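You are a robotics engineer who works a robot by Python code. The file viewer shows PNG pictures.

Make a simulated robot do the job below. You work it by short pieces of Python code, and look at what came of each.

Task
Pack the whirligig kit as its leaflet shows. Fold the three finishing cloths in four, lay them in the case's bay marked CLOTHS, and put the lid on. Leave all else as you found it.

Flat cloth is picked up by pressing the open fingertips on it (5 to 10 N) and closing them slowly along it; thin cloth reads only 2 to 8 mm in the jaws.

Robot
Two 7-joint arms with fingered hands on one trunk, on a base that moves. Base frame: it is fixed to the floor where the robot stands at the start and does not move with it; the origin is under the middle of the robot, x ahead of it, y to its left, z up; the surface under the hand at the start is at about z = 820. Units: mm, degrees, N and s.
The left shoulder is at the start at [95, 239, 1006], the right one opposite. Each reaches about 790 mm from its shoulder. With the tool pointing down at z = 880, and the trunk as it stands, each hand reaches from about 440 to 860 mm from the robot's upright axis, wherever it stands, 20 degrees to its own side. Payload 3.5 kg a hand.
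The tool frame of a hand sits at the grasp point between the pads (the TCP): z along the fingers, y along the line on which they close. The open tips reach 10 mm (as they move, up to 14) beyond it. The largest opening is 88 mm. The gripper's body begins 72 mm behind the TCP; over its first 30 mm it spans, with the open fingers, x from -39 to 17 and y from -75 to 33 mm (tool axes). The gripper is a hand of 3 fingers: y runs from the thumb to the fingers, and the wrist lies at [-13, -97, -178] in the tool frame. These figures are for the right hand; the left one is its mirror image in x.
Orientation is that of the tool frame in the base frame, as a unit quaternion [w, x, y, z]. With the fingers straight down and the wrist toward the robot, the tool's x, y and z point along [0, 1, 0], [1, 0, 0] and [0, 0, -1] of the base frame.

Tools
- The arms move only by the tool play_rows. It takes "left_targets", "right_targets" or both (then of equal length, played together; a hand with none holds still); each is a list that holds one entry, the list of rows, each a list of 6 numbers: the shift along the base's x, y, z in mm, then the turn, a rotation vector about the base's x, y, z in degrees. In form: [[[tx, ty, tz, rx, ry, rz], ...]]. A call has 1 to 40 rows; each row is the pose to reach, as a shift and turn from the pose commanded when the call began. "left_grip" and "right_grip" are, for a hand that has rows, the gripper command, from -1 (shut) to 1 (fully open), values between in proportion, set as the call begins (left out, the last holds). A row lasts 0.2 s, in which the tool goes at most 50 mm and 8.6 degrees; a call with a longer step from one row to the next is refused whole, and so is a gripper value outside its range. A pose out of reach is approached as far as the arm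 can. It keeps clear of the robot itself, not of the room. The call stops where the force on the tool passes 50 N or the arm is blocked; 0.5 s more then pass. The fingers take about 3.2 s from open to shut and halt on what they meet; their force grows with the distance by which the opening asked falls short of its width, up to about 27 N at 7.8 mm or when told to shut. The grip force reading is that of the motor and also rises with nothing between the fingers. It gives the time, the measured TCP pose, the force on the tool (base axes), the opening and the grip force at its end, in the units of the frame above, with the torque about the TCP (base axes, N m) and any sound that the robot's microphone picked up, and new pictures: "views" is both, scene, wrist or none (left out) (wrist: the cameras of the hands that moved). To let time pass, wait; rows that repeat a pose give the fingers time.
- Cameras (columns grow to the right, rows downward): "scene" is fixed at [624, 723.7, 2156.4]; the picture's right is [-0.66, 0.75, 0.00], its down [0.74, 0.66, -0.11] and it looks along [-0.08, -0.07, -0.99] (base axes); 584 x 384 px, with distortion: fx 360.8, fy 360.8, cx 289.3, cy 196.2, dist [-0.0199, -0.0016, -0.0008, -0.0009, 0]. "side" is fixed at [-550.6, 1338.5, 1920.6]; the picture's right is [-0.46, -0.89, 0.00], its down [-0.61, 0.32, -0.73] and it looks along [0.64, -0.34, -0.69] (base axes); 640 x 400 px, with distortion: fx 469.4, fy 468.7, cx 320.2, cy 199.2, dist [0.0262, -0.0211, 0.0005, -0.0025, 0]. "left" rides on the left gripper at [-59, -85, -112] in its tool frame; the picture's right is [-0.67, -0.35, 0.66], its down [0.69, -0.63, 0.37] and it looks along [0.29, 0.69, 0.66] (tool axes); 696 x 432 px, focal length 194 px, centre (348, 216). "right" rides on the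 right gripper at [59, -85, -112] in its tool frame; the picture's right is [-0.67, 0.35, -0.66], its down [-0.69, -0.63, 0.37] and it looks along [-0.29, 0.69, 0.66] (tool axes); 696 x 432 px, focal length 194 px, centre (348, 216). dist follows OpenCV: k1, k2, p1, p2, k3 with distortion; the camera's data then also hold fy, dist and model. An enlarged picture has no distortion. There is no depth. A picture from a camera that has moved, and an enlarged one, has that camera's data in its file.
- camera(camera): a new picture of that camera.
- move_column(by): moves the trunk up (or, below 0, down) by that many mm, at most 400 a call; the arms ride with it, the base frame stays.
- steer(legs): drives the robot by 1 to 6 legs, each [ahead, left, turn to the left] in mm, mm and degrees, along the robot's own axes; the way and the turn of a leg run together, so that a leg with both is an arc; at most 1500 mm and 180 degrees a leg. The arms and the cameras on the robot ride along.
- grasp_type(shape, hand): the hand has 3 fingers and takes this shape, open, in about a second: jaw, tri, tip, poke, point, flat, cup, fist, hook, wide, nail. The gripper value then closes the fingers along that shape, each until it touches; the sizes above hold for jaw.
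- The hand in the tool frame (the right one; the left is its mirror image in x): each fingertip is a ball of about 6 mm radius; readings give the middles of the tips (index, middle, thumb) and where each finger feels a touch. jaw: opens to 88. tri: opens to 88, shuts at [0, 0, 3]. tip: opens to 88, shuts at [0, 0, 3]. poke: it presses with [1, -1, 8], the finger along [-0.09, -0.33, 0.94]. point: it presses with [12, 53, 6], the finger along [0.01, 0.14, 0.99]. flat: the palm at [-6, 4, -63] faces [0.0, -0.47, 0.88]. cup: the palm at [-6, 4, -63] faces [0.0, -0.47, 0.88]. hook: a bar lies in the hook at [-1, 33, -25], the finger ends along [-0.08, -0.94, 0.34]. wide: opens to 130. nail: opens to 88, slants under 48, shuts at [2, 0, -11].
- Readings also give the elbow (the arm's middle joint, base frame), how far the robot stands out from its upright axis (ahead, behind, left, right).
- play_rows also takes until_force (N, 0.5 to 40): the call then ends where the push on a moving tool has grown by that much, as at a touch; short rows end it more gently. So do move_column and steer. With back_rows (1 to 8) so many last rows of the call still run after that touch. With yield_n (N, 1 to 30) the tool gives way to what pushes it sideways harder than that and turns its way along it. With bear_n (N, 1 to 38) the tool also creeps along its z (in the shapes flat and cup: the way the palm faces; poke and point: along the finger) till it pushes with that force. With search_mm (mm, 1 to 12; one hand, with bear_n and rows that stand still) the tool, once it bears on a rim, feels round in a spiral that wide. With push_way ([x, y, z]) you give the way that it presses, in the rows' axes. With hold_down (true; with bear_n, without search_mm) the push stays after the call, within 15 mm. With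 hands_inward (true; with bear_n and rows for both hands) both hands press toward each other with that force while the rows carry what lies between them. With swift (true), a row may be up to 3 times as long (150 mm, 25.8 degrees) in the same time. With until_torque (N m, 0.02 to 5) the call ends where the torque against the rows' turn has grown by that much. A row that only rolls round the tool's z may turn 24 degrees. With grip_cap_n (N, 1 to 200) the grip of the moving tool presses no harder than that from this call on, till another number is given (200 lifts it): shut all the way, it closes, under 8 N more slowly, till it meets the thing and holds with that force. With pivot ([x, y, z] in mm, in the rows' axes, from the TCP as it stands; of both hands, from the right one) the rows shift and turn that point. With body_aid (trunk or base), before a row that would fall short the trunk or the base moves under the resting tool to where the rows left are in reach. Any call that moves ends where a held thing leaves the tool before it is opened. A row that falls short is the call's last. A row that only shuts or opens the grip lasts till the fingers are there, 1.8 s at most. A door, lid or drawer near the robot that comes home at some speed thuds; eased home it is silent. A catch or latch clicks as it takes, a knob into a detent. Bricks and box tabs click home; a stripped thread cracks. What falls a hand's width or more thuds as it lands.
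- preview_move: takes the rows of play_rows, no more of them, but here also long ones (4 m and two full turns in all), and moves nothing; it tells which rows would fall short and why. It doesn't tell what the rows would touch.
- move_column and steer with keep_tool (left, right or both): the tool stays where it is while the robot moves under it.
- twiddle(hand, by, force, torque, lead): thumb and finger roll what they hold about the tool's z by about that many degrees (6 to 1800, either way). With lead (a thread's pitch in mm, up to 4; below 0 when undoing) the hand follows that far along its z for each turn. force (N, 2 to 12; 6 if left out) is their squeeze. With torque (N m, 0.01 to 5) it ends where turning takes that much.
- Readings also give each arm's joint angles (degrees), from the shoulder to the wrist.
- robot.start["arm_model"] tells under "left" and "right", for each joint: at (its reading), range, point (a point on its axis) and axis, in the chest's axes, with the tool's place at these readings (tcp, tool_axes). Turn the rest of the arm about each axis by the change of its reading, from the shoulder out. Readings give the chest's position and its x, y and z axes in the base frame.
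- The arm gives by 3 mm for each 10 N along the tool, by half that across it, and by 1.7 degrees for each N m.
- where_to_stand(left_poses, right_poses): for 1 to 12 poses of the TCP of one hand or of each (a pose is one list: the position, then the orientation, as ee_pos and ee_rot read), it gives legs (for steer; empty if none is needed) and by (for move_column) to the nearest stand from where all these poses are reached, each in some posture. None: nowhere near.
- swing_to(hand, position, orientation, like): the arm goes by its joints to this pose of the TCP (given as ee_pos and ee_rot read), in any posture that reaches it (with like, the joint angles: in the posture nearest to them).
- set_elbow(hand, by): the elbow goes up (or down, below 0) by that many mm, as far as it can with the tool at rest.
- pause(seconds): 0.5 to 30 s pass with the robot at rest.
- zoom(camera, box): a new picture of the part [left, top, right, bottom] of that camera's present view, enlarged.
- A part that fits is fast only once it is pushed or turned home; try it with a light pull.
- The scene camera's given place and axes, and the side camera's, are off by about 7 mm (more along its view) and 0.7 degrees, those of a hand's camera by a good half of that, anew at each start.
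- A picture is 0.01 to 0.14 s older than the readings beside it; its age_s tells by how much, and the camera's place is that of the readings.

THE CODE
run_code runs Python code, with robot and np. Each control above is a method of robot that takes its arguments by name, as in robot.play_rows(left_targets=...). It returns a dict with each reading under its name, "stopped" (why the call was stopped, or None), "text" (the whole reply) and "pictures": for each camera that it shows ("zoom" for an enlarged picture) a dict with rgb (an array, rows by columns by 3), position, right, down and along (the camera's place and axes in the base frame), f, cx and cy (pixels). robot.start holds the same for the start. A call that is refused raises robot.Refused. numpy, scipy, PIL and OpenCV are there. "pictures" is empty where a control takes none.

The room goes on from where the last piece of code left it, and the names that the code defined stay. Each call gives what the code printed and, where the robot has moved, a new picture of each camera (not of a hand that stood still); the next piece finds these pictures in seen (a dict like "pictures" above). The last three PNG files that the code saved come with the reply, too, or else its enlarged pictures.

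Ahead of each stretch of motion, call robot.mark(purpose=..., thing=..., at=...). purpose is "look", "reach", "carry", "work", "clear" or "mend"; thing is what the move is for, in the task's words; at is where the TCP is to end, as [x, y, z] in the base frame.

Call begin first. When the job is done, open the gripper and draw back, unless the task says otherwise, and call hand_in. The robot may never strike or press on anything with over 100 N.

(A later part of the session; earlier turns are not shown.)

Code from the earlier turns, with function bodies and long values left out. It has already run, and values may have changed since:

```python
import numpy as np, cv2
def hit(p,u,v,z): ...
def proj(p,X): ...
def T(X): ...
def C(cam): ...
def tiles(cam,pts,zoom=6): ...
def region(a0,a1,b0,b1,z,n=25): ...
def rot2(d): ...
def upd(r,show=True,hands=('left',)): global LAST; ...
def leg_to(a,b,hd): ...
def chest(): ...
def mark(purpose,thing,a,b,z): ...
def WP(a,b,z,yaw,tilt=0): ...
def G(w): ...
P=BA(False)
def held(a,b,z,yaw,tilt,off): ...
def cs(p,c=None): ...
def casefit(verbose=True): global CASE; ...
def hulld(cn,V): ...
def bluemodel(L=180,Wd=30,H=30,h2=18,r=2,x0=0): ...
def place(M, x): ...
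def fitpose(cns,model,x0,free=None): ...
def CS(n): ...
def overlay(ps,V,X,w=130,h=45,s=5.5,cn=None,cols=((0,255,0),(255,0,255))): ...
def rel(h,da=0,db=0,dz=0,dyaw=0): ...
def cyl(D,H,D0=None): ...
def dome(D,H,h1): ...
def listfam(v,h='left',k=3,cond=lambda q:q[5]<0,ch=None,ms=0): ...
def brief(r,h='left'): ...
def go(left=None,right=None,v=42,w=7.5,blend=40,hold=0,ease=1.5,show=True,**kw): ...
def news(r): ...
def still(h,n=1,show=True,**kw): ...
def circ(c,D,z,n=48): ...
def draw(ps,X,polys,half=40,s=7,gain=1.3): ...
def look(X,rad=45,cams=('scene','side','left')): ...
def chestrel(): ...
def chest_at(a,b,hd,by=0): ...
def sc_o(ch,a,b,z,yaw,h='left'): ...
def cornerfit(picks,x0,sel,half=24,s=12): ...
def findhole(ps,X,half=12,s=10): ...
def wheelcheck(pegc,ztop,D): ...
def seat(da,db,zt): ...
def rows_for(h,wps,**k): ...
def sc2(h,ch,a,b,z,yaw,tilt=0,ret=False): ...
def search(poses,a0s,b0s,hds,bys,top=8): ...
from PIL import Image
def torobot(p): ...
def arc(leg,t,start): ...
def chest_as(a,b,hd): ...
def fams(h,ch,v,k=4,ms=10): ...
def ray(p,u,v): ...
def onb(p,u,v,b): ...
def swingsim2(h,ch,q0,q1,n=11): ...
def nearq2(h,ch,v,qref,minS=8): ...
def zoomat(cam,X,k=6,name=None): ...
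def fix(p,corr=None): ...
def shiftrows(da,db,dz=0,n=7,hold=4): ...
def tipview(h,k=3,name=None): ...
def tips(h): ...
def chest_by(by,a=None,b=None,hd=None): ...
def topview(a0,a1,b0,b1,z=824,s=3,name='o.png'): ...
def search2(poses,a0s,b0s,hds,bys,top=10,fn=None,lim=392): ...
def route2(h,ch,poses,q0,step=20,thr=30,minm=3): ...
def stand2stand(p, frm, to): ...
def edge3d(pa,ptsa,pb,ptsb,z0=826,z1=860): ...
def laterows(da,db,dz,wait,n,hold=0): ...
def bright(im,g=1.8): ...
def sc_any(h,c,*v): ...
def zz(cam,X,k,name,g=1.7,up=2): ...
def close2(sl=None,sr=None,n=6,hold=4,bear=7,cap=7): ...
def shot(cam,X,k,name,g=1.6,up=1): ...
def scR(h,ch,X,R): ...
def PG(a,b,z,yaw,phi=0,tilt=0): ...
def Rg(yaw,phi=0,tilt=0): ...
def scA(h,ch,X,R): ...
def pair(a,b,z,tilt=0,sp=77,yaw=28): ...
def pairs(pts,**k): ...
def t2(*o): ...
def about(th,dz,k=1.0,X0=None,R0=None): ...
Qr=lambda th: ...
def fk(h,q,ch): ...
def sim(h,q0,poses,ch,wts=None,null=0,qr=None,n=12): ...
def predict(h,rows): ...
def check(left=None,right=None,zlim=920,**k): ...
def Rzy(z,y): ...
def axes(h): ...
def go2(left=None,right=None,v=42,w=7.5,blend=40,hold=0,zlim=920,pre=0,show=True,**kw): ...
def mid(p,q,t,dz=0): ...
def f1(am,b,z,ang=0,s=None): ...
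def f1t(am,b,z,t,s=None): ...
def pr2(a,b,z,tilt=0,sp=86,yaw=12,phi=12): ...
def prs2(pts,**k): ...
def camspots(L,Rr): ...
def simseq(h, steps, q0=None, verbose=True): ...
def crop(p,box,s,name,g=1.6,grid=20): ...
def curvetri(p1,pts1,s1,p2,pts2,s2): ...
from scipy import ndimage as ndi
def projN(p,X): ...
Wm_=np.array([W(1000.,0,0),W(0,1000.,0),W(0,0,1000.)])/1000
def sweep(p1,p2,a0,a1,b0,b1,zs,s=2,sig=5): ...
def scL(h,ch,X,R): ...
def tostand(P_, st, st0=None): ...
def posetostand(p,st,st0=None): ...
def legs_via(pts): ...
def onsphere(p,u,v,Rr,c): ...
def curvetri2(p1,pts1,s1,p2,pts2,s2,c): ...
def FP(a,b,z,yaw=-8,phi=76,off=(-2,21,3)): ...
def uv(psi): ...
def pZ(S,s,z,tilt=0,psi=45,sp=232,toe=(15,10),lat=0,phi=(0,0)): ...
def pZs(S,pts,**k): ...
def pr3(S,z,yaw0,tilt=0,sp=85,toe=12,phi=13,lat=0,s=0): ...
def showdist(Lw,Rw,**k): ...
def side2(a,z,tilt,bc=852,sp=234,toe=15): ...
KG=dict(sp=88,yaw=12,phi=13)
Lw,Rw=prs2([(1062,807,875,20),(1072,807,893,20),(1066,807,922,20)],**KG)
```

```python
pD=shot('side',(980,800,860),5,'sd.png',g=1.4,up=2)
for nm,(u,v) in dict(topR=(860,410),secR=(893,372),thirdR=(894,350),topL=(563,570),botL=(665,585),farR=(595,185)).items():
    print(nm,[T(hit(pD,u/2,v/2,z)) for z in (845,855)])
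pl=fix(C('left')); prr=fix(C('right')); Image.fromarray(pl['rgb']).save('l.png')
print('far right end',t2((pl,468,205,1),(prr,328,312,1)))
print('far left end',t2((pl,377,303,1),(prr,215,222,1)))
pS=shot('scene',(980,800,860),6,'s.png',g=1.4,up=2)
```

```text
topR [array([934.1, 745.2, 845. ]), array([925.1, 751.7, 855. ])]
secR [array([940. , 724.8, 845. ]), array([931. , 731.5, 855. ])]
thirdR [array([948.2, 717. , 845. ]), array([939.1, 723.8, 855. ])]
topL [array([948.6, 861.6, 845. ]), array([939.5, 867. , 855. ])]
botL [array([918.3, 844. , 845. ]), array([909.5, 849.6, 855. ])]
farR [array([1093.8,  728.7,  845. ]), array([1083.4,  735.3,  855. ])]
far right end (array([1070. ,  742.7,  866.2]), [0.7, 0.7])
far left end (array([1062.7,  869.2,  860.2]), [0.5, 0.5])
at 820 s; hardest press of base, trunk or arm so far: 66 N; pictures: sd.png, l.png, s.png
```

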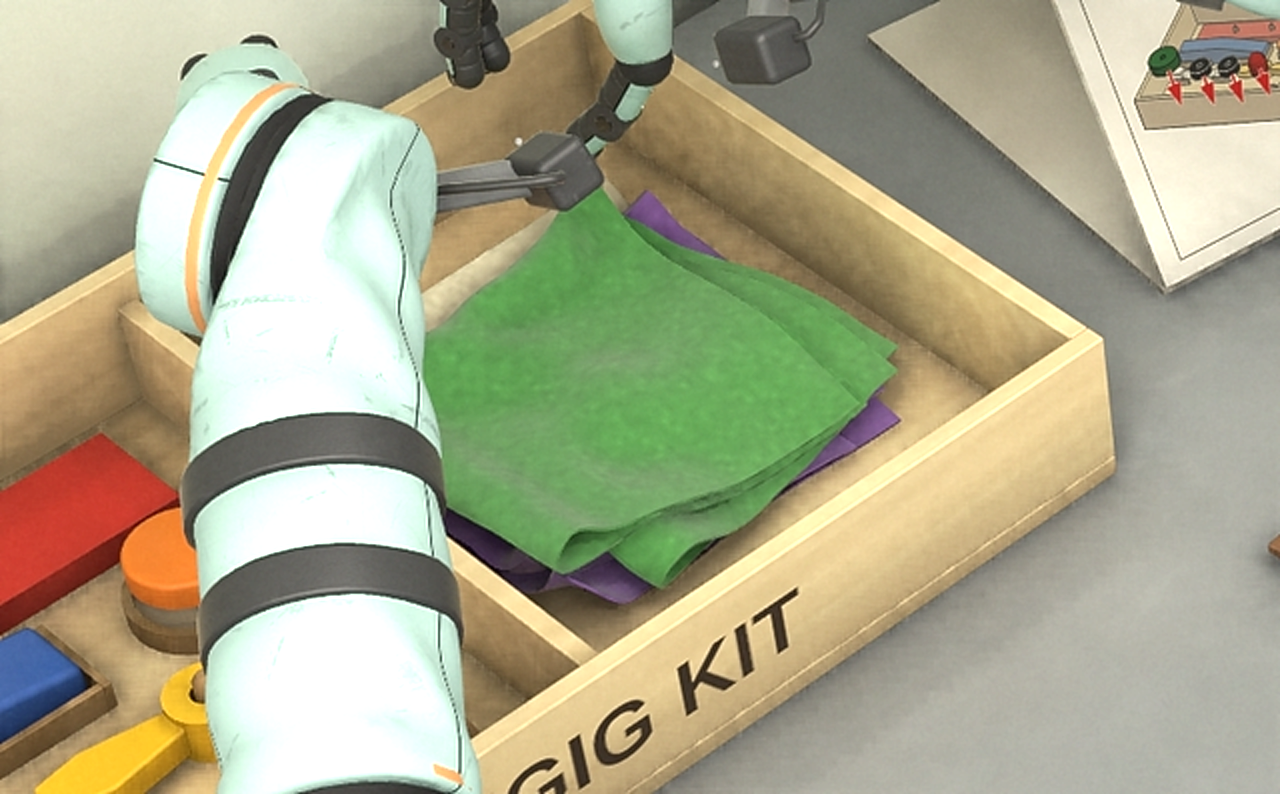

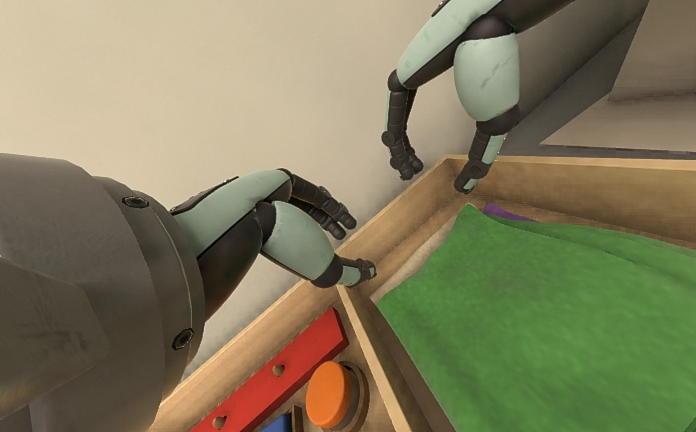

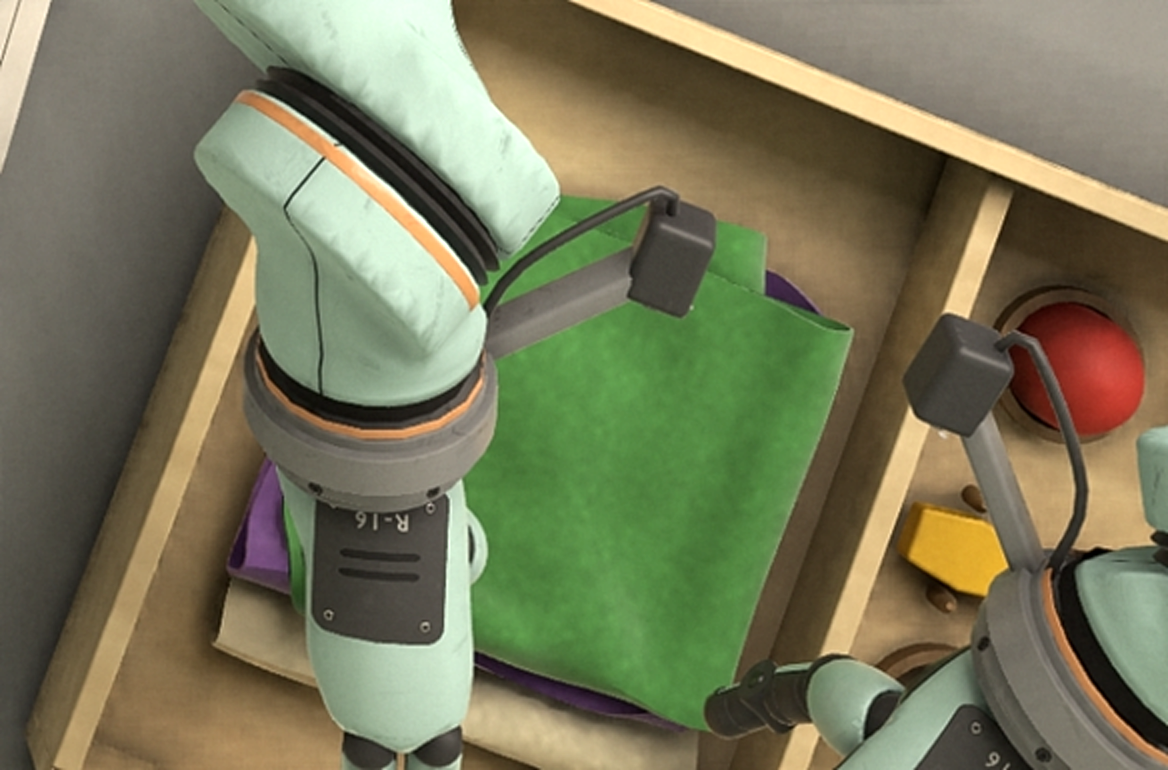

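```python
print({k:np.round(v,1) for k,v in P.items() if k[0] in 'lLck'})
KN=(678.8,427.1)
for Y in (0,15,30):
    print('right yaw',Y)
    q=simseq('right',[('arm',chest(),[WP(950,720,980,10,12),WP(740,500,960,Y,0),WP(*KN,900,Y,0),WP(*KN,840,Y,0)]),('arm',chest(),[WP(*KN,925,Y,0),WP(700,780,925,Y-5.5,0)])])
    for st in [(243,950,0),(238,930,6)]:
        ch=chest_by(0,*st); X,R,_,_=fk('right',q,ch)
        simseq('right',[('arm',ch,[WP(720,942,925,Y-5.5),WP(1010,942,925,Y-5.5),WP(1010,942,900,Y-5.5)])],q0=q)
for Y in (-10,-25):
    print('left yaw',Y)
    q=simseq('left',[('arm',chest(),[WP(950,850,980,-12,10),WP(760,800,980,Y,0)])],verbose=False)
    for st in [(243,690,0),(243,620,0)]:
        ch=chest_by(0,*st)
        simseq('left',[('arm',ch,[WP(700,480,940,Y,0),WP(*KN,900,Y,0),WP(*KN,840,Y,0)]),('arm',ch,[WP(*KN,925,Y,0),WP(720,942,925,Y-5.5,0)]),('arm',ch,[WP(1010,942,925,Y-5.5),WP(1010,942,900,Y-5.5)])],q0=q)
p=shot('side',(450,1150,400),2,'sd.png',g=1.5,up=2)
```

```text
{'cNL': array([ 380.6, 1428.3,  881.6]), 'cNL2': array([ 380.2, 1428.2,  881.8]), 'cNR': array([559.8, 954.6, 881.6]), 'crB1': array([ 594.8, 1288. ,  838.5]), 'crB2': array([ 630.8, 1301.7,  838.8]), 'crS1': array([ 529. , 1327.3,  837.9]), 'crS2': array([ 556.3, 1337.6,  837.7]), 'lFL': array([494.8, 929.3, 829.9]), 'lFR': array([714. , 474.4, 829.9]), 'lNL': array([246.8, 809.4, 829.7]), 'lNR': array([465.6, 354.3, 829.8]), 'leafL': array([635.3, 905.9, 824.9]), 'leafR': array([729.1, 496. , 824.6]), 'knob': array([678.8, 427.1, 857.4])}
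right yaw 0
  right arm zmin 998.0 E [ 335.  282. 1081.] q [ 98. 130. -80. 143.  92. -55.  62.] mg 1.0 j 4 q4min 57.0
  right arm zmin 1061.0 E [ 662.  496. 1102.] q [ 129.   47.  -70.  125.  125. -127.  155.] mg -0.0 j 4 q4min 125.0
  right arm zmin 1006.0 E [ 691.  770. 1008.] q [115.  20. -53.  39.  77. -96.  76.] mg 17.0 j 7 q4min 36.0
  right arm zmin 1001.0 E [ 713.  747. 1001.] q [ 112.   29.  -54.   50.   80. -102.   84.] mg 16.0 j 7 q4min 47.0
right yaw 15
  right arm zmin 998.0 E [ 330.  286. 1090.] q [ 93. 131. -78. 138. 105. -44.  31.] mg 6.0 j 4 q4min 57.0
  right arm zmin 1047.0 E [ 665.  471. 1076.] q [ 122.   50.  -64.  128.  117. -120.  135.] mg 1.0 j 4 q4min 128.0
  right arm zmin 999.0 E [ 694.  749. 1001.] q [113.  23. -50.  43.  80. -90.  59.] mg 17.0 j 4 q4min 40.0
  right arm zmin 994.0 E [714. 727. 994.] q [109.  32. -51.  53.  82. -94.  66.] mg 16.0 j 4 q4min 50.0
right yaw 30
  right arm zmin 998.0 E [ 336.  287. 1095.] q [ 88. 131. -75. 133. 126. -42.  -1.] mg 11.0 j 4 q4min 57.0
  right arm zmin 1031.0 E [ 664.  450. 1051.] q [ 116.   53.  -58.  129.  111. -111.  113.] mg 4.0 j 4 q4min 127.0
  right arm zmin 994.0 E [695. 741. 999.] q [112.  24. -48.  42.  86. -86.  39.] mg 16.0 j 4 q4min 38.0
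  right arm zmin 990.0 E [715. 718. 990.] q [108.  33. -48.  52.  87. -89.  46.] mg 15.0 j 4 q4min 49.0
left yaw -10
  left arm zmin 1022.0 E [ 632.  740. 1022.] q [ 127.   -4.  -73.   74.   98. -112.  132.] mg 19.0 j 2 q4min 72.0
  left arm zmin 1019.0 E [ 466. 1208. 1041.] q [ 67. 101. -17. 134. 116. -87.  71.] mg 7.0 j 4 q4min 70.0
  left arm zmin 965.0 E [ 665. 1051.  965.] q [ 96.  50. -33.  58.  90. -94.  34.] mg 17.0 j 4 q4min 56.0
  left arm zmin 1030.0 E [ 667.  732. 1030.] q [ 125.    9.  -75.   95.  101. -116.  140.] mg 32.0 j 7 q4min 92.0
  left arm zmin 1028.0 E [ 372. 1098. 1148.] q [ 55. 132. -26. 128. 127. -49.  33.] mg 5.0 j 4 q4min 91.0
  left arm zmin 1006.0 E [ 648.  910. 1018.] q [-61. 175.  53.   5. 179. -76.  -8.] mg -32.0 j 2 q4min -8.0
left yaw -25
  left arm zmin 1003.0 E [ 649.  762. 1003.] q [ 122.   -1.  -70.   80.   90. -105.  115.] mg 22.0 j 2 q4min 77.0
  left arm zmin 999.0 E [ 465. 1213. 1021.] q [ 54.  98.  -4. 129. 122. -84.  50.] mg 9.0 j 4 q4min 76.0
  left arm zmin 967.0 E [ 669. 1045.  974.] q [ 98.  49. -33.  50. 100. -94.  13.] mg 21.0 j 4 q4min 47.0
  left arm zmin 1004.0 E [ 678.  755. 1004.] q [ 118.   12.  -71.   99.   93. -110.  122.] mg 32.0 j 4 q4min 97.0
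  left arm zmin 1008.0 E [ 395. 1143. 1065.] q [-57. 104.  94. 119. 127. -69.  24.] mg 7.0 j 4 q4min 95.0
  left arm zmin 1015.0 E [ 642.  930. 1029.] q [-62. 169.  74.  12. 166. -78. -21.] mg -28.0 j 2 q4min 0.0
at 820 s; hardest press of base, trunk or arm so far: 66 N; pictures: sd.png
```

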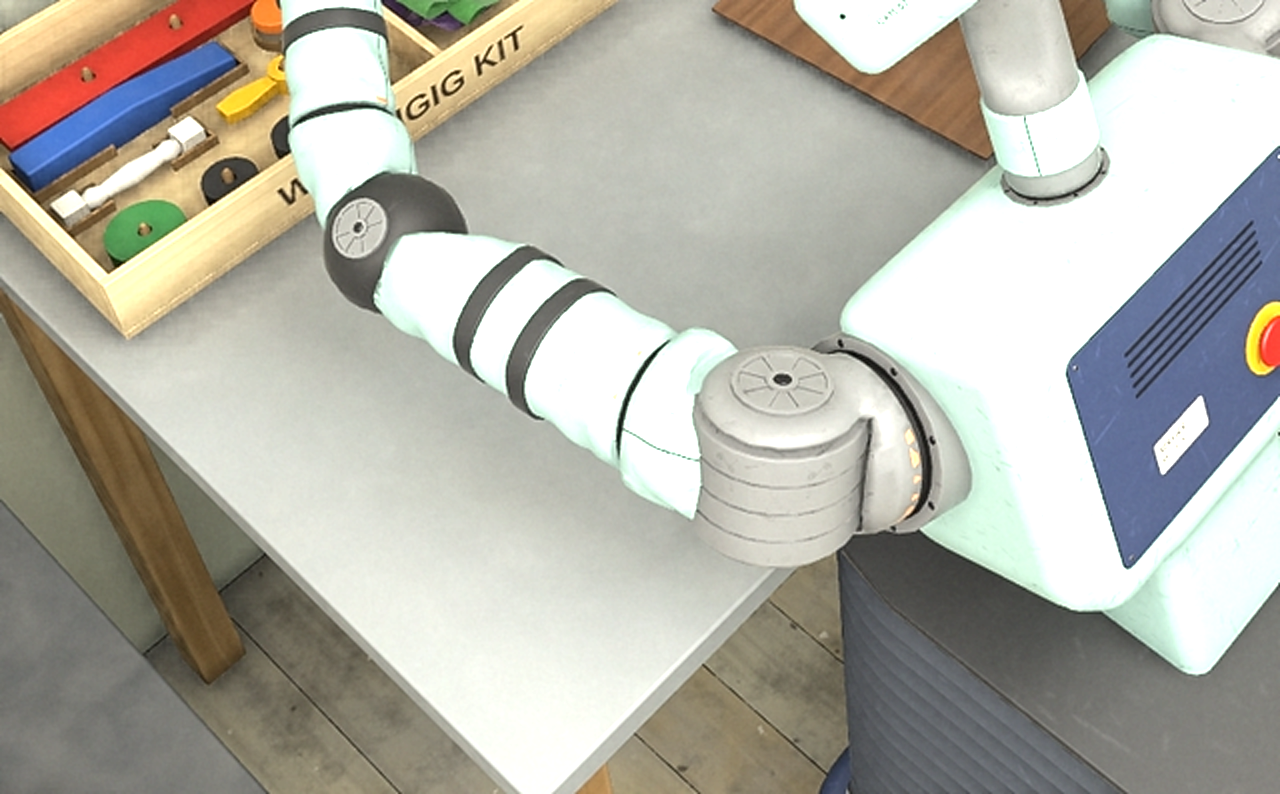

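```python
Lw=[pr2(980,815,975,16,**KG)[0],WP(800,790,990,-20,2)]
Rw=[pr2(960,790,985,16,**KG)[1],WP(790,600,1070,5,10),WP(745,370,1090,-5,12)]
showdist(Lw,Rw,v=44,w=7.5,blend=50)
mark('reach','lid',679,426,841)
r=go2(Lw,Rw,v=44,blend=50,left_grip=G(52))
if r is not None and not r.get('stopped'):
    r=robot.steer(legs=[leg_to(240,688,0)]); upd(r,True,('left','right')); news(r)
    topview(850,1170,670,930,z=850,s=3,name='o.png')
```

```text
[(90, 78), (102, 90), (119, 106), (143, 126), (171, 147), (198, 166), (223, 183), (248, 200), (275, 219), (303, 239), (331, 260), (361, 283), (392, 307), (424, 333), (435, 341)]
  left elbow zmin 964.0 bmin 1072.0 end [ 677. 1100. 1061.] q [ 119.   46.  -54.  104.  111. -115.  100.] min margin 40.0 j 4 |q6|min 63.0
  right elbow zmin 994.0 bmin 275.0 end [ 397.  275. 1078.] q [119. 116. -56. 107. 125. -97.  58.] min margin 28.0 j 4 |q6|min 56.0
  15 rows: every row is in reach
t 824.1 stopped: None base [242.8 796.2  -0.6] chest z 978.4
  left [800.  789.  990.4] yaw/tilt/roll (np.float64(-20.0), 2.2, 0.2) F [-0.2  1.1 -1.4] w 50.1 gf 0.1 q [ 119   47  -55  104  110 -113  100] elbow [ 671. 1103. 1065.]
  right [ 744.6  369.6 1089.3] yaw/tilt/roll (np.float64(-5.2), 11.7, -0.1) F [-0.6 -0.7  0.2] w 32.2 gf 0.1 q [117 116 -55 108 125 -96  58] elbow [ 392.  276. 1081.]
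t 825.7 stopped: None base [240.2 688.7   0.2] chest z 978.5
  left [797.8 686.  990.6] yaw/tilt/roll (np.float64(-19.4), 2.3, 0.3) F [-0.6 -0.6 -0.8] w 50.1 gf 0.1 q [ 119   47  -55  104  110 -113  100] elbow [ 667. 1001. 1065.]
  right [ 746.8  265.9 1088.6] yaw/tilt/roll (np.float64(-4.7), 11.7, 0.0) F [-0.8  0.5  0.9] w 32.2 gf 0.1 q [117 116 -55 108 125 -96  58] elbow [ 395.  172. 1081.]
  >> {'hardest press of base, trunk or arm so far': '66 N'}
at 826 s; hardest press of base, trunk or arm so far: 66 N; pictures: scene, right, left, side, o.png
```

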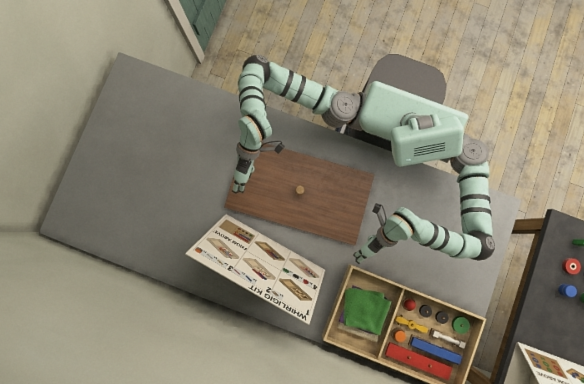

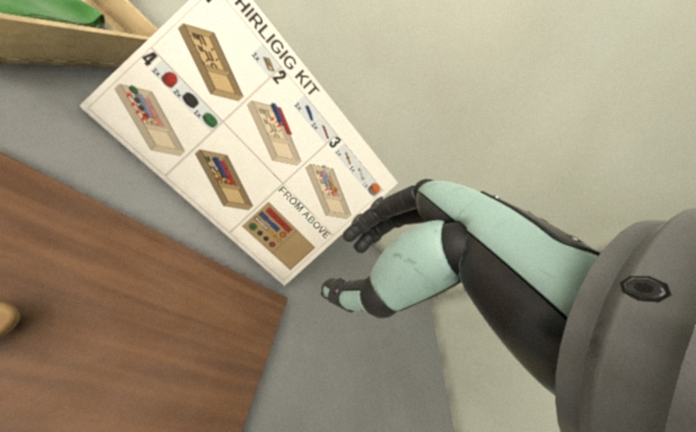

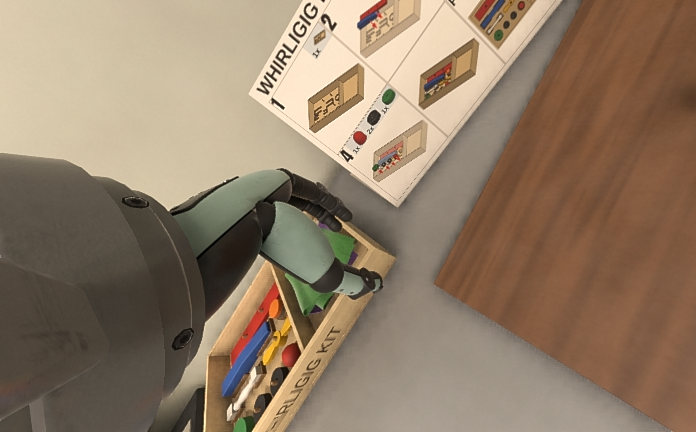

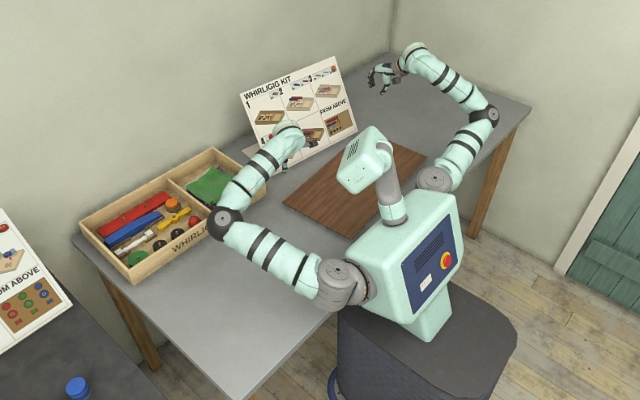

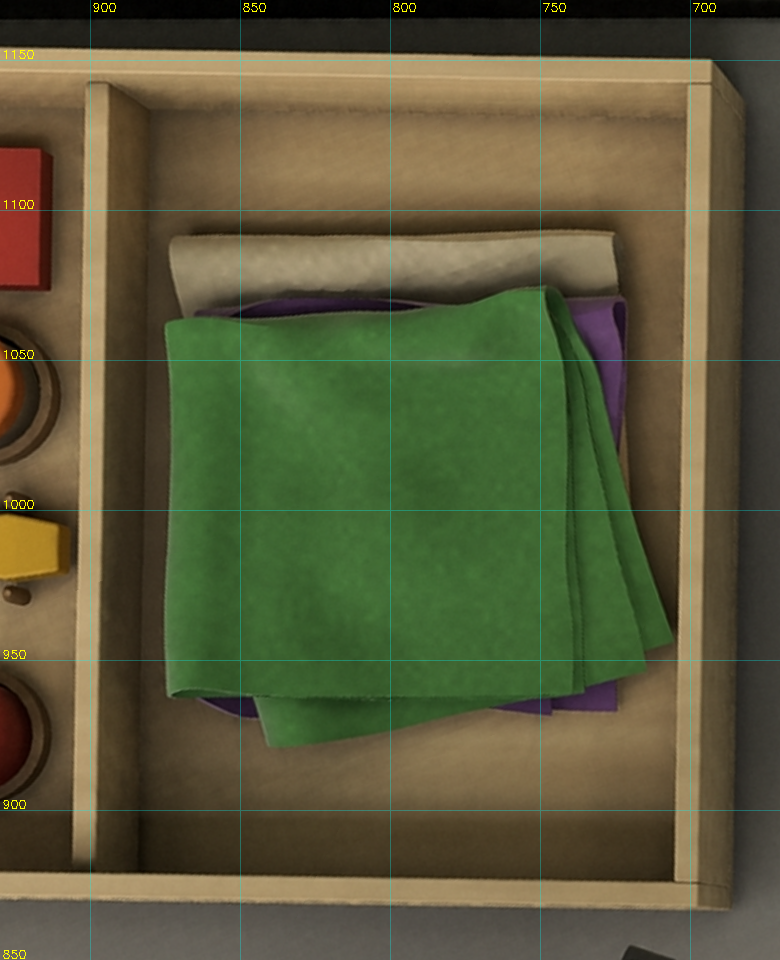

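```python
def samp(ps,X):
    # colour at table points X (N,3) from the best tile
    Xb=X@Wm_; out=np.full((len(X),3),np.nan); best=np.full(len(X),-1e9)
    for p in ps:
        H,Wd=p['rgb'].shape[:2]; uv_=proj(p,Xb); m=np.minimum(np.minimum(uv_[:,0],Wd-1-uv_[:,0]),np.minimum(uv_[:,1],H-1-uv_[:,1]))
        k=(m>2)&(m>best)
        if k.any():
            out[k]=np.stack([ndi.map_coordinates(p['rgb'][...,c].astype(float),[uv_[k,1],uv_[k,0]],order=1) for c in range(3)],1); best[k]=m[k]
    return out
def strips(ps,c,ang,A,B,z,name,half=14,s=8):
    # unrolled strips across the four edges of a rectangle (A along a, B along b); outward is up
    R=rot2(ang); rows=[]
    d=np.arange(half,-half,-1/s)
    for nm,n,t,h,l in (('near',(-1,0),(0,-1),A/2,B),('far',(1,0),(0,-1),A/2,B),('right',(0,-1),(1,0),B/2,A),('left',(0,1),(1,0),B/2,A)):
        tt=np.linspace(-l/2-10,l/2+10,1100); n=R@np.array(n,float); t=R@np.array(t,float)
        Pq=np.array(c)[None,None]+(h+d)[:,None,None]*n+tt[None,:,None]*t
        im=samp(ps,np.c_[Pq.reshape(-1,2),np.full(Pq.shape[0]*Pq.shape[1],z)]).reshape(len(d),len(tt),3)
        im=bright(np.nan_to_num(im).clip(0,255).astype(np.uint8),1.4).copy()
        for k in range(-10,11,2):
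            y=int((half-k)*s); cv2.line(im,(0,y),(12 if k else 30,y),(0,255,255),1); cv2.line(im,(1087,y),(1099,y),(0,255,255),1)
        for x in range(0,1100,50): cv2.line(im,(x,half*s),(x+10,half*s),(0,255,255),1)
        cv2.putText(im,nm,(40,16),0,.5,(255,255,0),1); rows.append(im); rows.append(np.zeros((4,1100,3),np.uint8))
    Image.fromarray(np.vstack(rows)).save(name)
psC=casefit()
nr,nl=cs(T(P['cNR'])),cs(T(P['cNL2'])); print(nr,nl,np.linalg.norm(nl-nr))
angC=np.degrees(np.arctan2(-(nl-nr)[0],(nl-nr)[1])); cC=(nr+nl)[:2]/2+rot2(angC)@np.array([138.5,0]); print(cC,angC)
strips(psC,cC,angC,277,506.5,881.7,'case.png')
Lc=np.array([T(P[k]) for k in ('lNR','lNL','lFL','lFR')]); cLid=Lc[:,:2].mean(0); dv=(Lc[1]-Lc[0]+Lc[2]-Lc[3])[:2]/2; angL=np.degrees(np.arctan2(-dv[0],dv[1])); print(cLid,angL,np.linalg.norm(dv),np.linalg.norm(Lc[3]-Lc[0]),np.linalg.norm(Lc[2]-Lc[1]))
psL=tiles('scene',region(500,860,140,710,830,20))
strips(psL,cLid,angL,275.3,504.5,829.8,'lid.png')
```

```text
case [4.21, -0.07, -0.53] n 6 res 0.13
[867.3 690.3 881.6] [ 874.9 1196.8  881.8] 506.55758830144924
[1009.6  941.4] -0.8614667696126238
[679.2 425.9] 4.600854593330683 505.0147260388525 275.9247817746773 275.505720209377
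at 826 s; hardest press of base, trunk or arm so far: 66 N; pictures: case.png, lid.png
```

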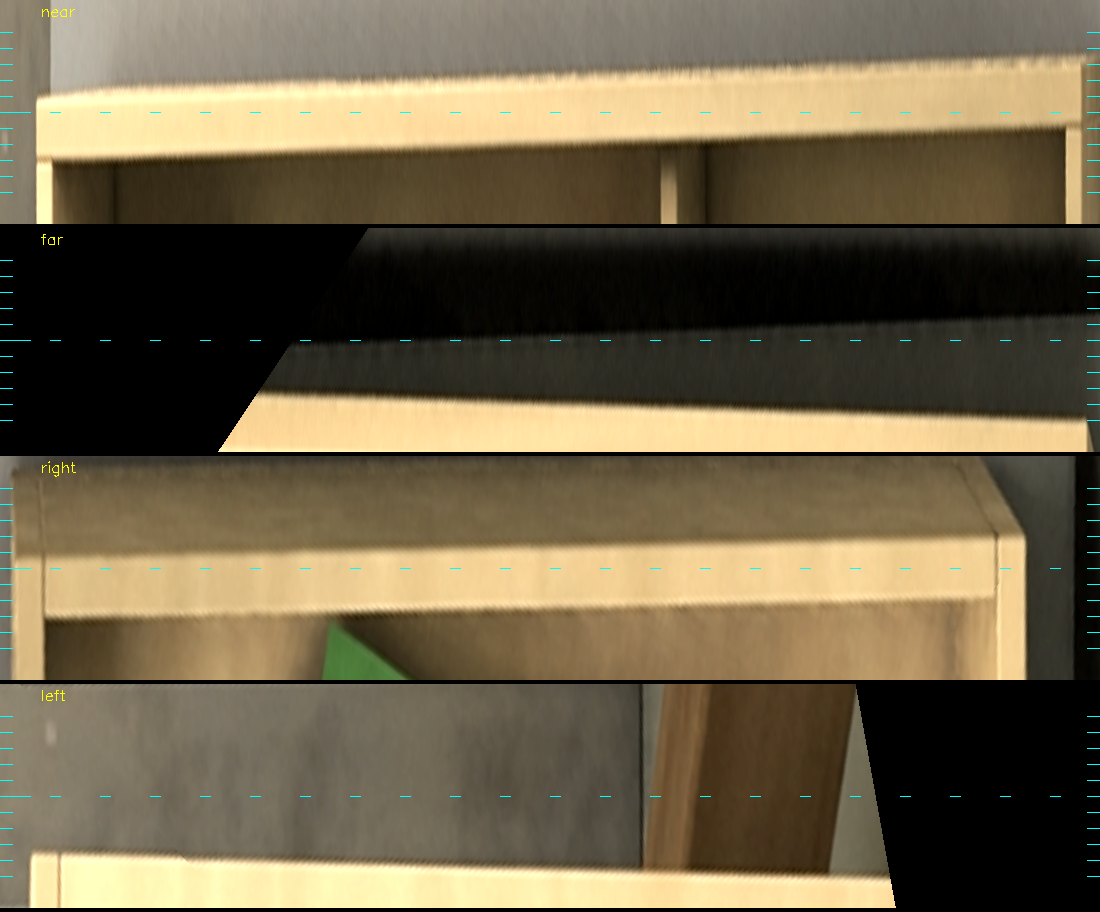

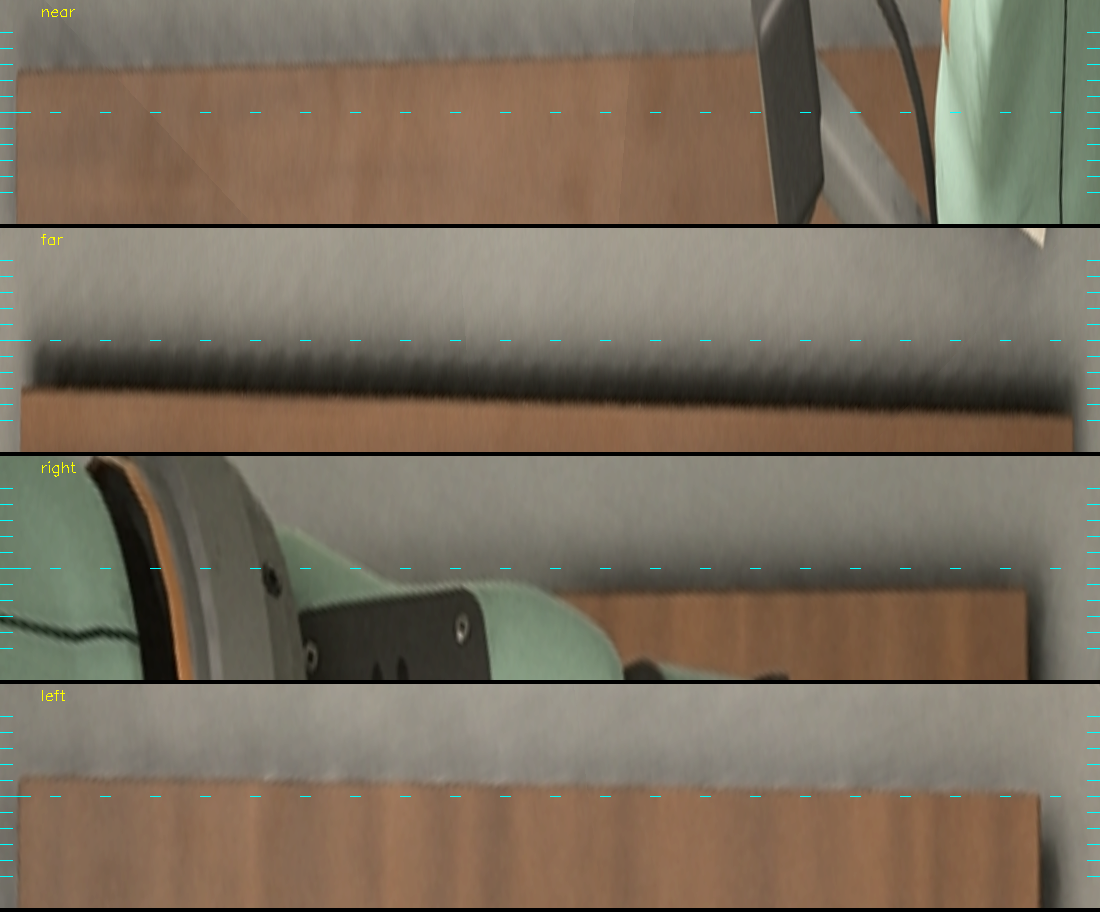

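```python
psC=[fix(p) for p in psC]; psL=[fix(p) for p in psL]
strips(psC,cC,angC,277,506.5,881.7,'case.png')
strips(psL,cLid,angL,275.3,504.5,829.8,'lid.png')
```

```text
at 826 s; hardest press of base, trunk or arm so far: 66 N; pictures: case.png, lid.png
```

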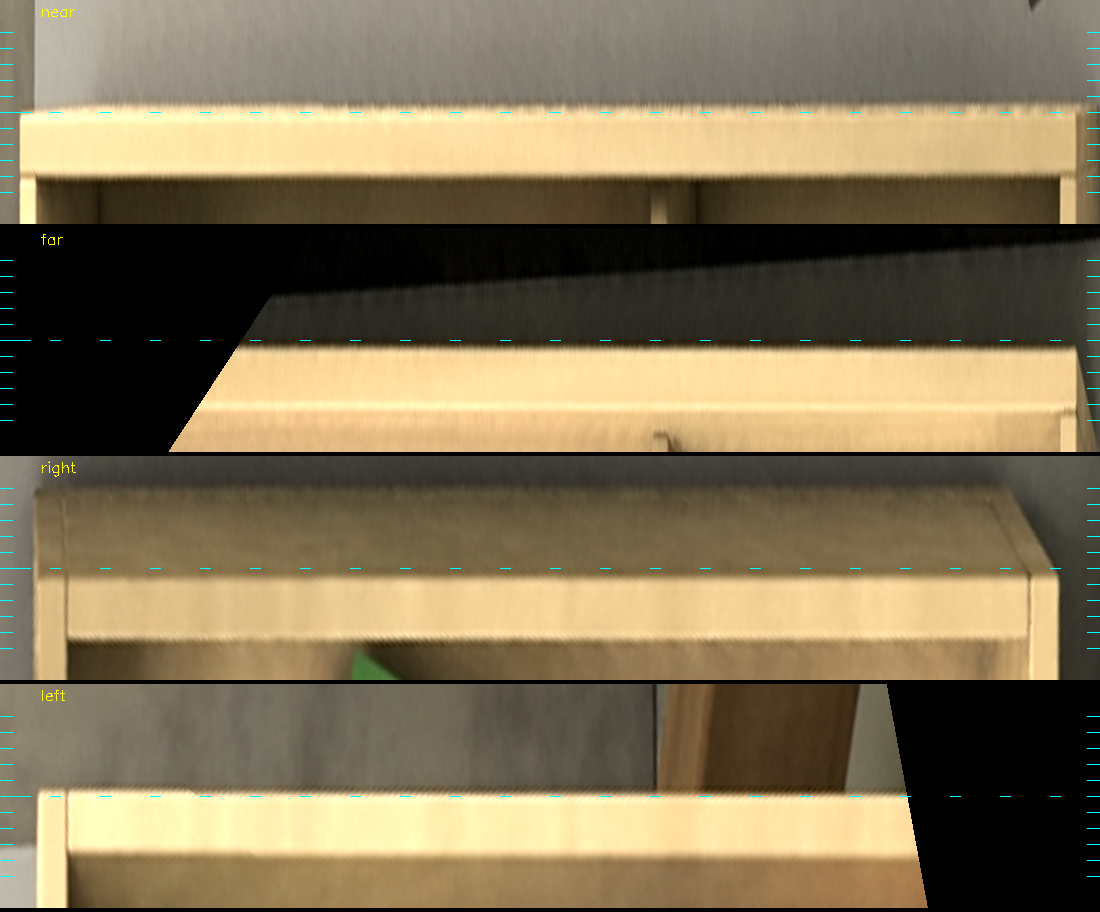

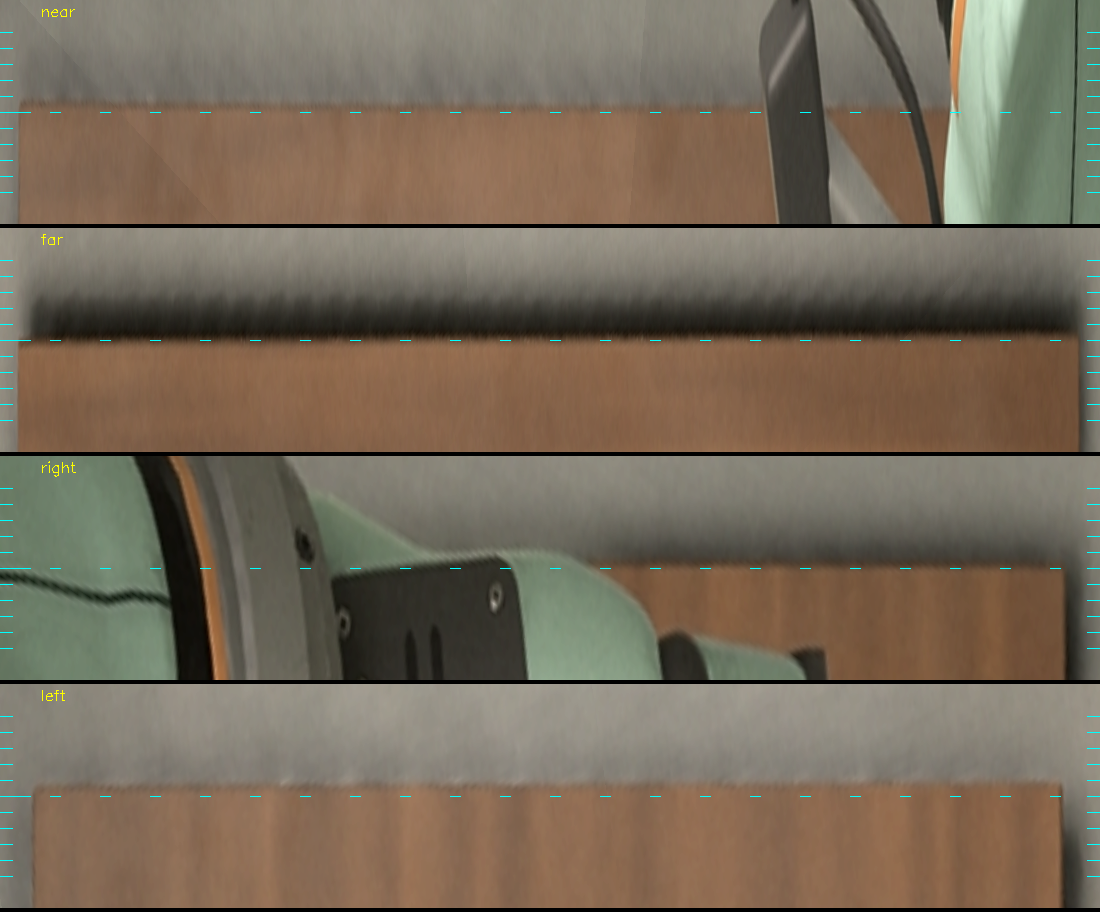

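```python
CC=(1009.15,942.05,-0.86); LID0=(678.8,426.5,4.70)
YK=-20; offK=np.array([2.,-0.5,0.])
Lw=[held(700,490,935,YK,0,offK),held(*LID0[:2],895,YK,0,offK),held(*LID0[:2],868,YK,0,offK)]
mark('reach','lid',678,425,841)
r=go2(Lw,None,v=40,blend=25)
print(tips('left'))
p=shot('left',(679,426,850),3,'l.png',g=1.3,up=1)
```

```text
left elbow zmin 1038.0 bmin 750.0 end [ 635.  750. 1038.] q [ 129.   -1.  -70.   77.   96. -107.  119.] min margin 22.0 j 2 |q6|min 107.0
  10 rows: left hand would fall short: row 8, 9, 10 (row 8: the arm would meet the robot's body; short by 27.0 mm and 0.0 degrees; the last pose is in reach with the trunk moved by 100.0 mm; with body_aid the robot looks for a place from which the rows are in reach)
NOT RUN
[[826.7 671.  989.1]
 [831.1 684.6 989. ]
 [766.6 696.9 987.5]]
at 826 s; hardest press of base, trunk or arm so far: 66 N; pictures: scene, side, l.png
```

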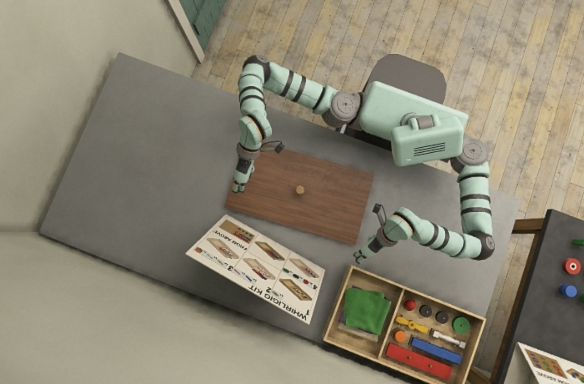

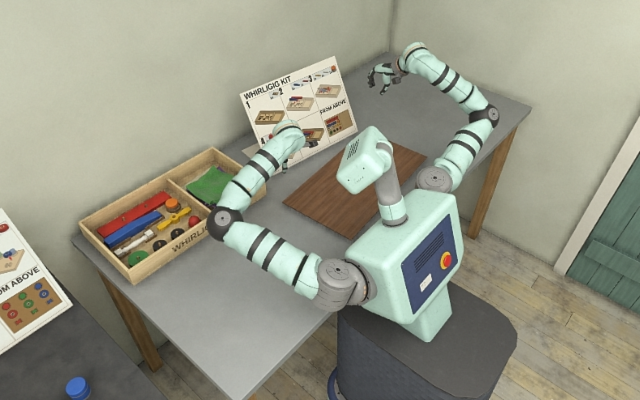

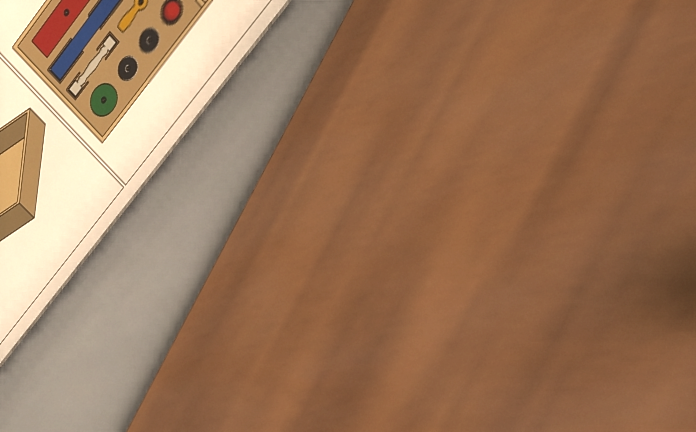

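```python
for Y in (-35,-45,-55):
    Lw=[held(710,500,935,Y,0,offK),held(*LID0[:2],895,Y,0,offK),held(*LID0[:2],841,Y,0,offK)]
    print(Y,check(Lw,None,v=40,blend=25,ease=1.5))
    simseq('left',[('arm',chest(),Lw),('arm',chest(),[WP(*LID0[:2],920,Y),WP(760,700,925,Y-3),WP(800,930,925,Y-5.5)]),('arm',chest(),[WP(1009,942,925,Y-5.5),WP(1009,942,897,Y-5.5)])])
```

```text
left elbow zmin 996.0 bmin 770.0 end [652. 770. 996.] q [119.   1. -68.  82.  86. -99. 102.] min margin 24.0 j 2 |q6|min 99.0
  11 rows: left hand would fall short: row 9, 10 (row 9: the arm would meet the robot's body; short by 10.0 mm and 0.0 degrees; another posture of the arm reaches the last pose; with body_aid the robot looks for a place from which the rows are in reach)
-35 False
  left arm zmin 993.0 E [653. 773. 993.] q [118.   1. -68.  82.  86. -99. 101.] mg 24.0 j 2 q4min 80.0
  left arm zmin 976.0 E [ 545. 1178.  976.] q [ 74.  80. -22. 110. 121. -94.  36.] mg 25.0 j 2 q4min 79.0
  left arm zmin 964.0 E [ 671. 1024.  985.] q [100.  46. -30.  39. 105. -96.  -2.] mg 33.0 j 4 q4min 35.0
  left elbow zmin 978.0 bmin 780.0 end [657. 781. 978.] q [115.   2. -64.  83.  84. -96.  89.] min margin 25.0 j 2 |q6|min 96.0
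  11 rows: every row is in reach
-45 True
  left arm zmin 975.0 E [659. 783. 975.] q [114.   2. -64.  84.  83. -95.  88.] mg 25.0 j 2 q4min 82.0
  left arm zmin 960.0 E [ 555. 1171.  960.] q [ 72.  76. -18. 106. 127. -99.  27.] mg 26.0 j 2 q4min 80.0
  left arm zmin 955.0 E [ 679.  995. 1008.] q [ 106.   41.  -27.   23.  107. -100.  -18.] mg 7.0 j 4 q4min 9.0
  left elbow zmin 961.0 bmin 787.0 end [660. 788. 961.] q [111.   3. -61.  84.  83. -92.  75.] min margin 26.0 j 2 |q6|min 92.0
  11 rows: every row is in reach
-55 True
  left arm zmin 958.0 E [661. 791. 958.] q [110.   3. -61.  84.  83. -92.  74.] mg 26.0 j 2 q4min 82.0
  left arm zmin 949.0 E [ 566. 1162.  949.] q [  73.   72.  -16.  102.  133. -105.   18.] mg 26.0 j 2 q4min 80.0
  left arm zmin 880.0 E [679. 966. 912.] q [  92.   25.   36.   55.   71. -139.   -7.] mg -79.0 j 4 q4min -77.0
at 826 s; hardest press of base, trunk or arm so far: 66 N; pictures: scene, side
```

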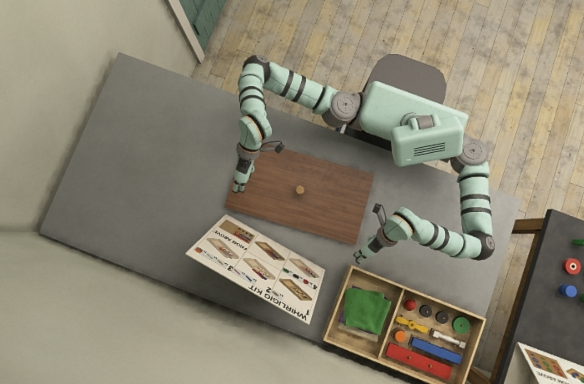

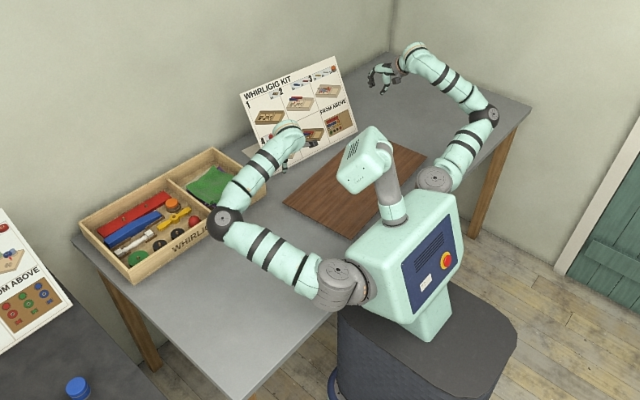

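```python
YK=-45
Lw=[held(710,500,935,YK,0,offK),held(*LID0[:2],895,YK,0,offK),held(*LID0[:2],842,YK,0,offK)]
mark('reach','lid',678,425,842)
r=go2(Lw,None,v=36,blend=20)
print(tips('left'))
p=shot('left',(679,426,845),3.5,'l.png',g=1.3,up=2)
p=shot('right',(679,426,845),6,'r.png',g=1.3,up=1)
```

```text
left elbow zmin 979.0 bmin 779.0 end [657. 781. 979.] q [115.   2. -64.  83.  84. -96.  89.] min margin 25.0 j 2 |q6|min 96.0
  12 rows: every row is in reach
t 828.4 stopped: None base [240.2 689.    0.2] chest z 978.4
  left [677.3 426.8 842.1] yaw/tilt/roll (np.float64(-44.8), 0.1, 0.1) F [ 0.6 -0.6 -1.4] w 50.1 gf 0.1 q [115   3 -65  84  84 -95  89] elbow [656. 787. 982.]
[[697.  401.  839.3]
 [706.7 411.3 839.3]
 [653.7 450.1 840.3]]
at 828 s; hardest press of base, trunk or arm so far: 66 N; pictures: scene, left, side, l.png, r.png
```

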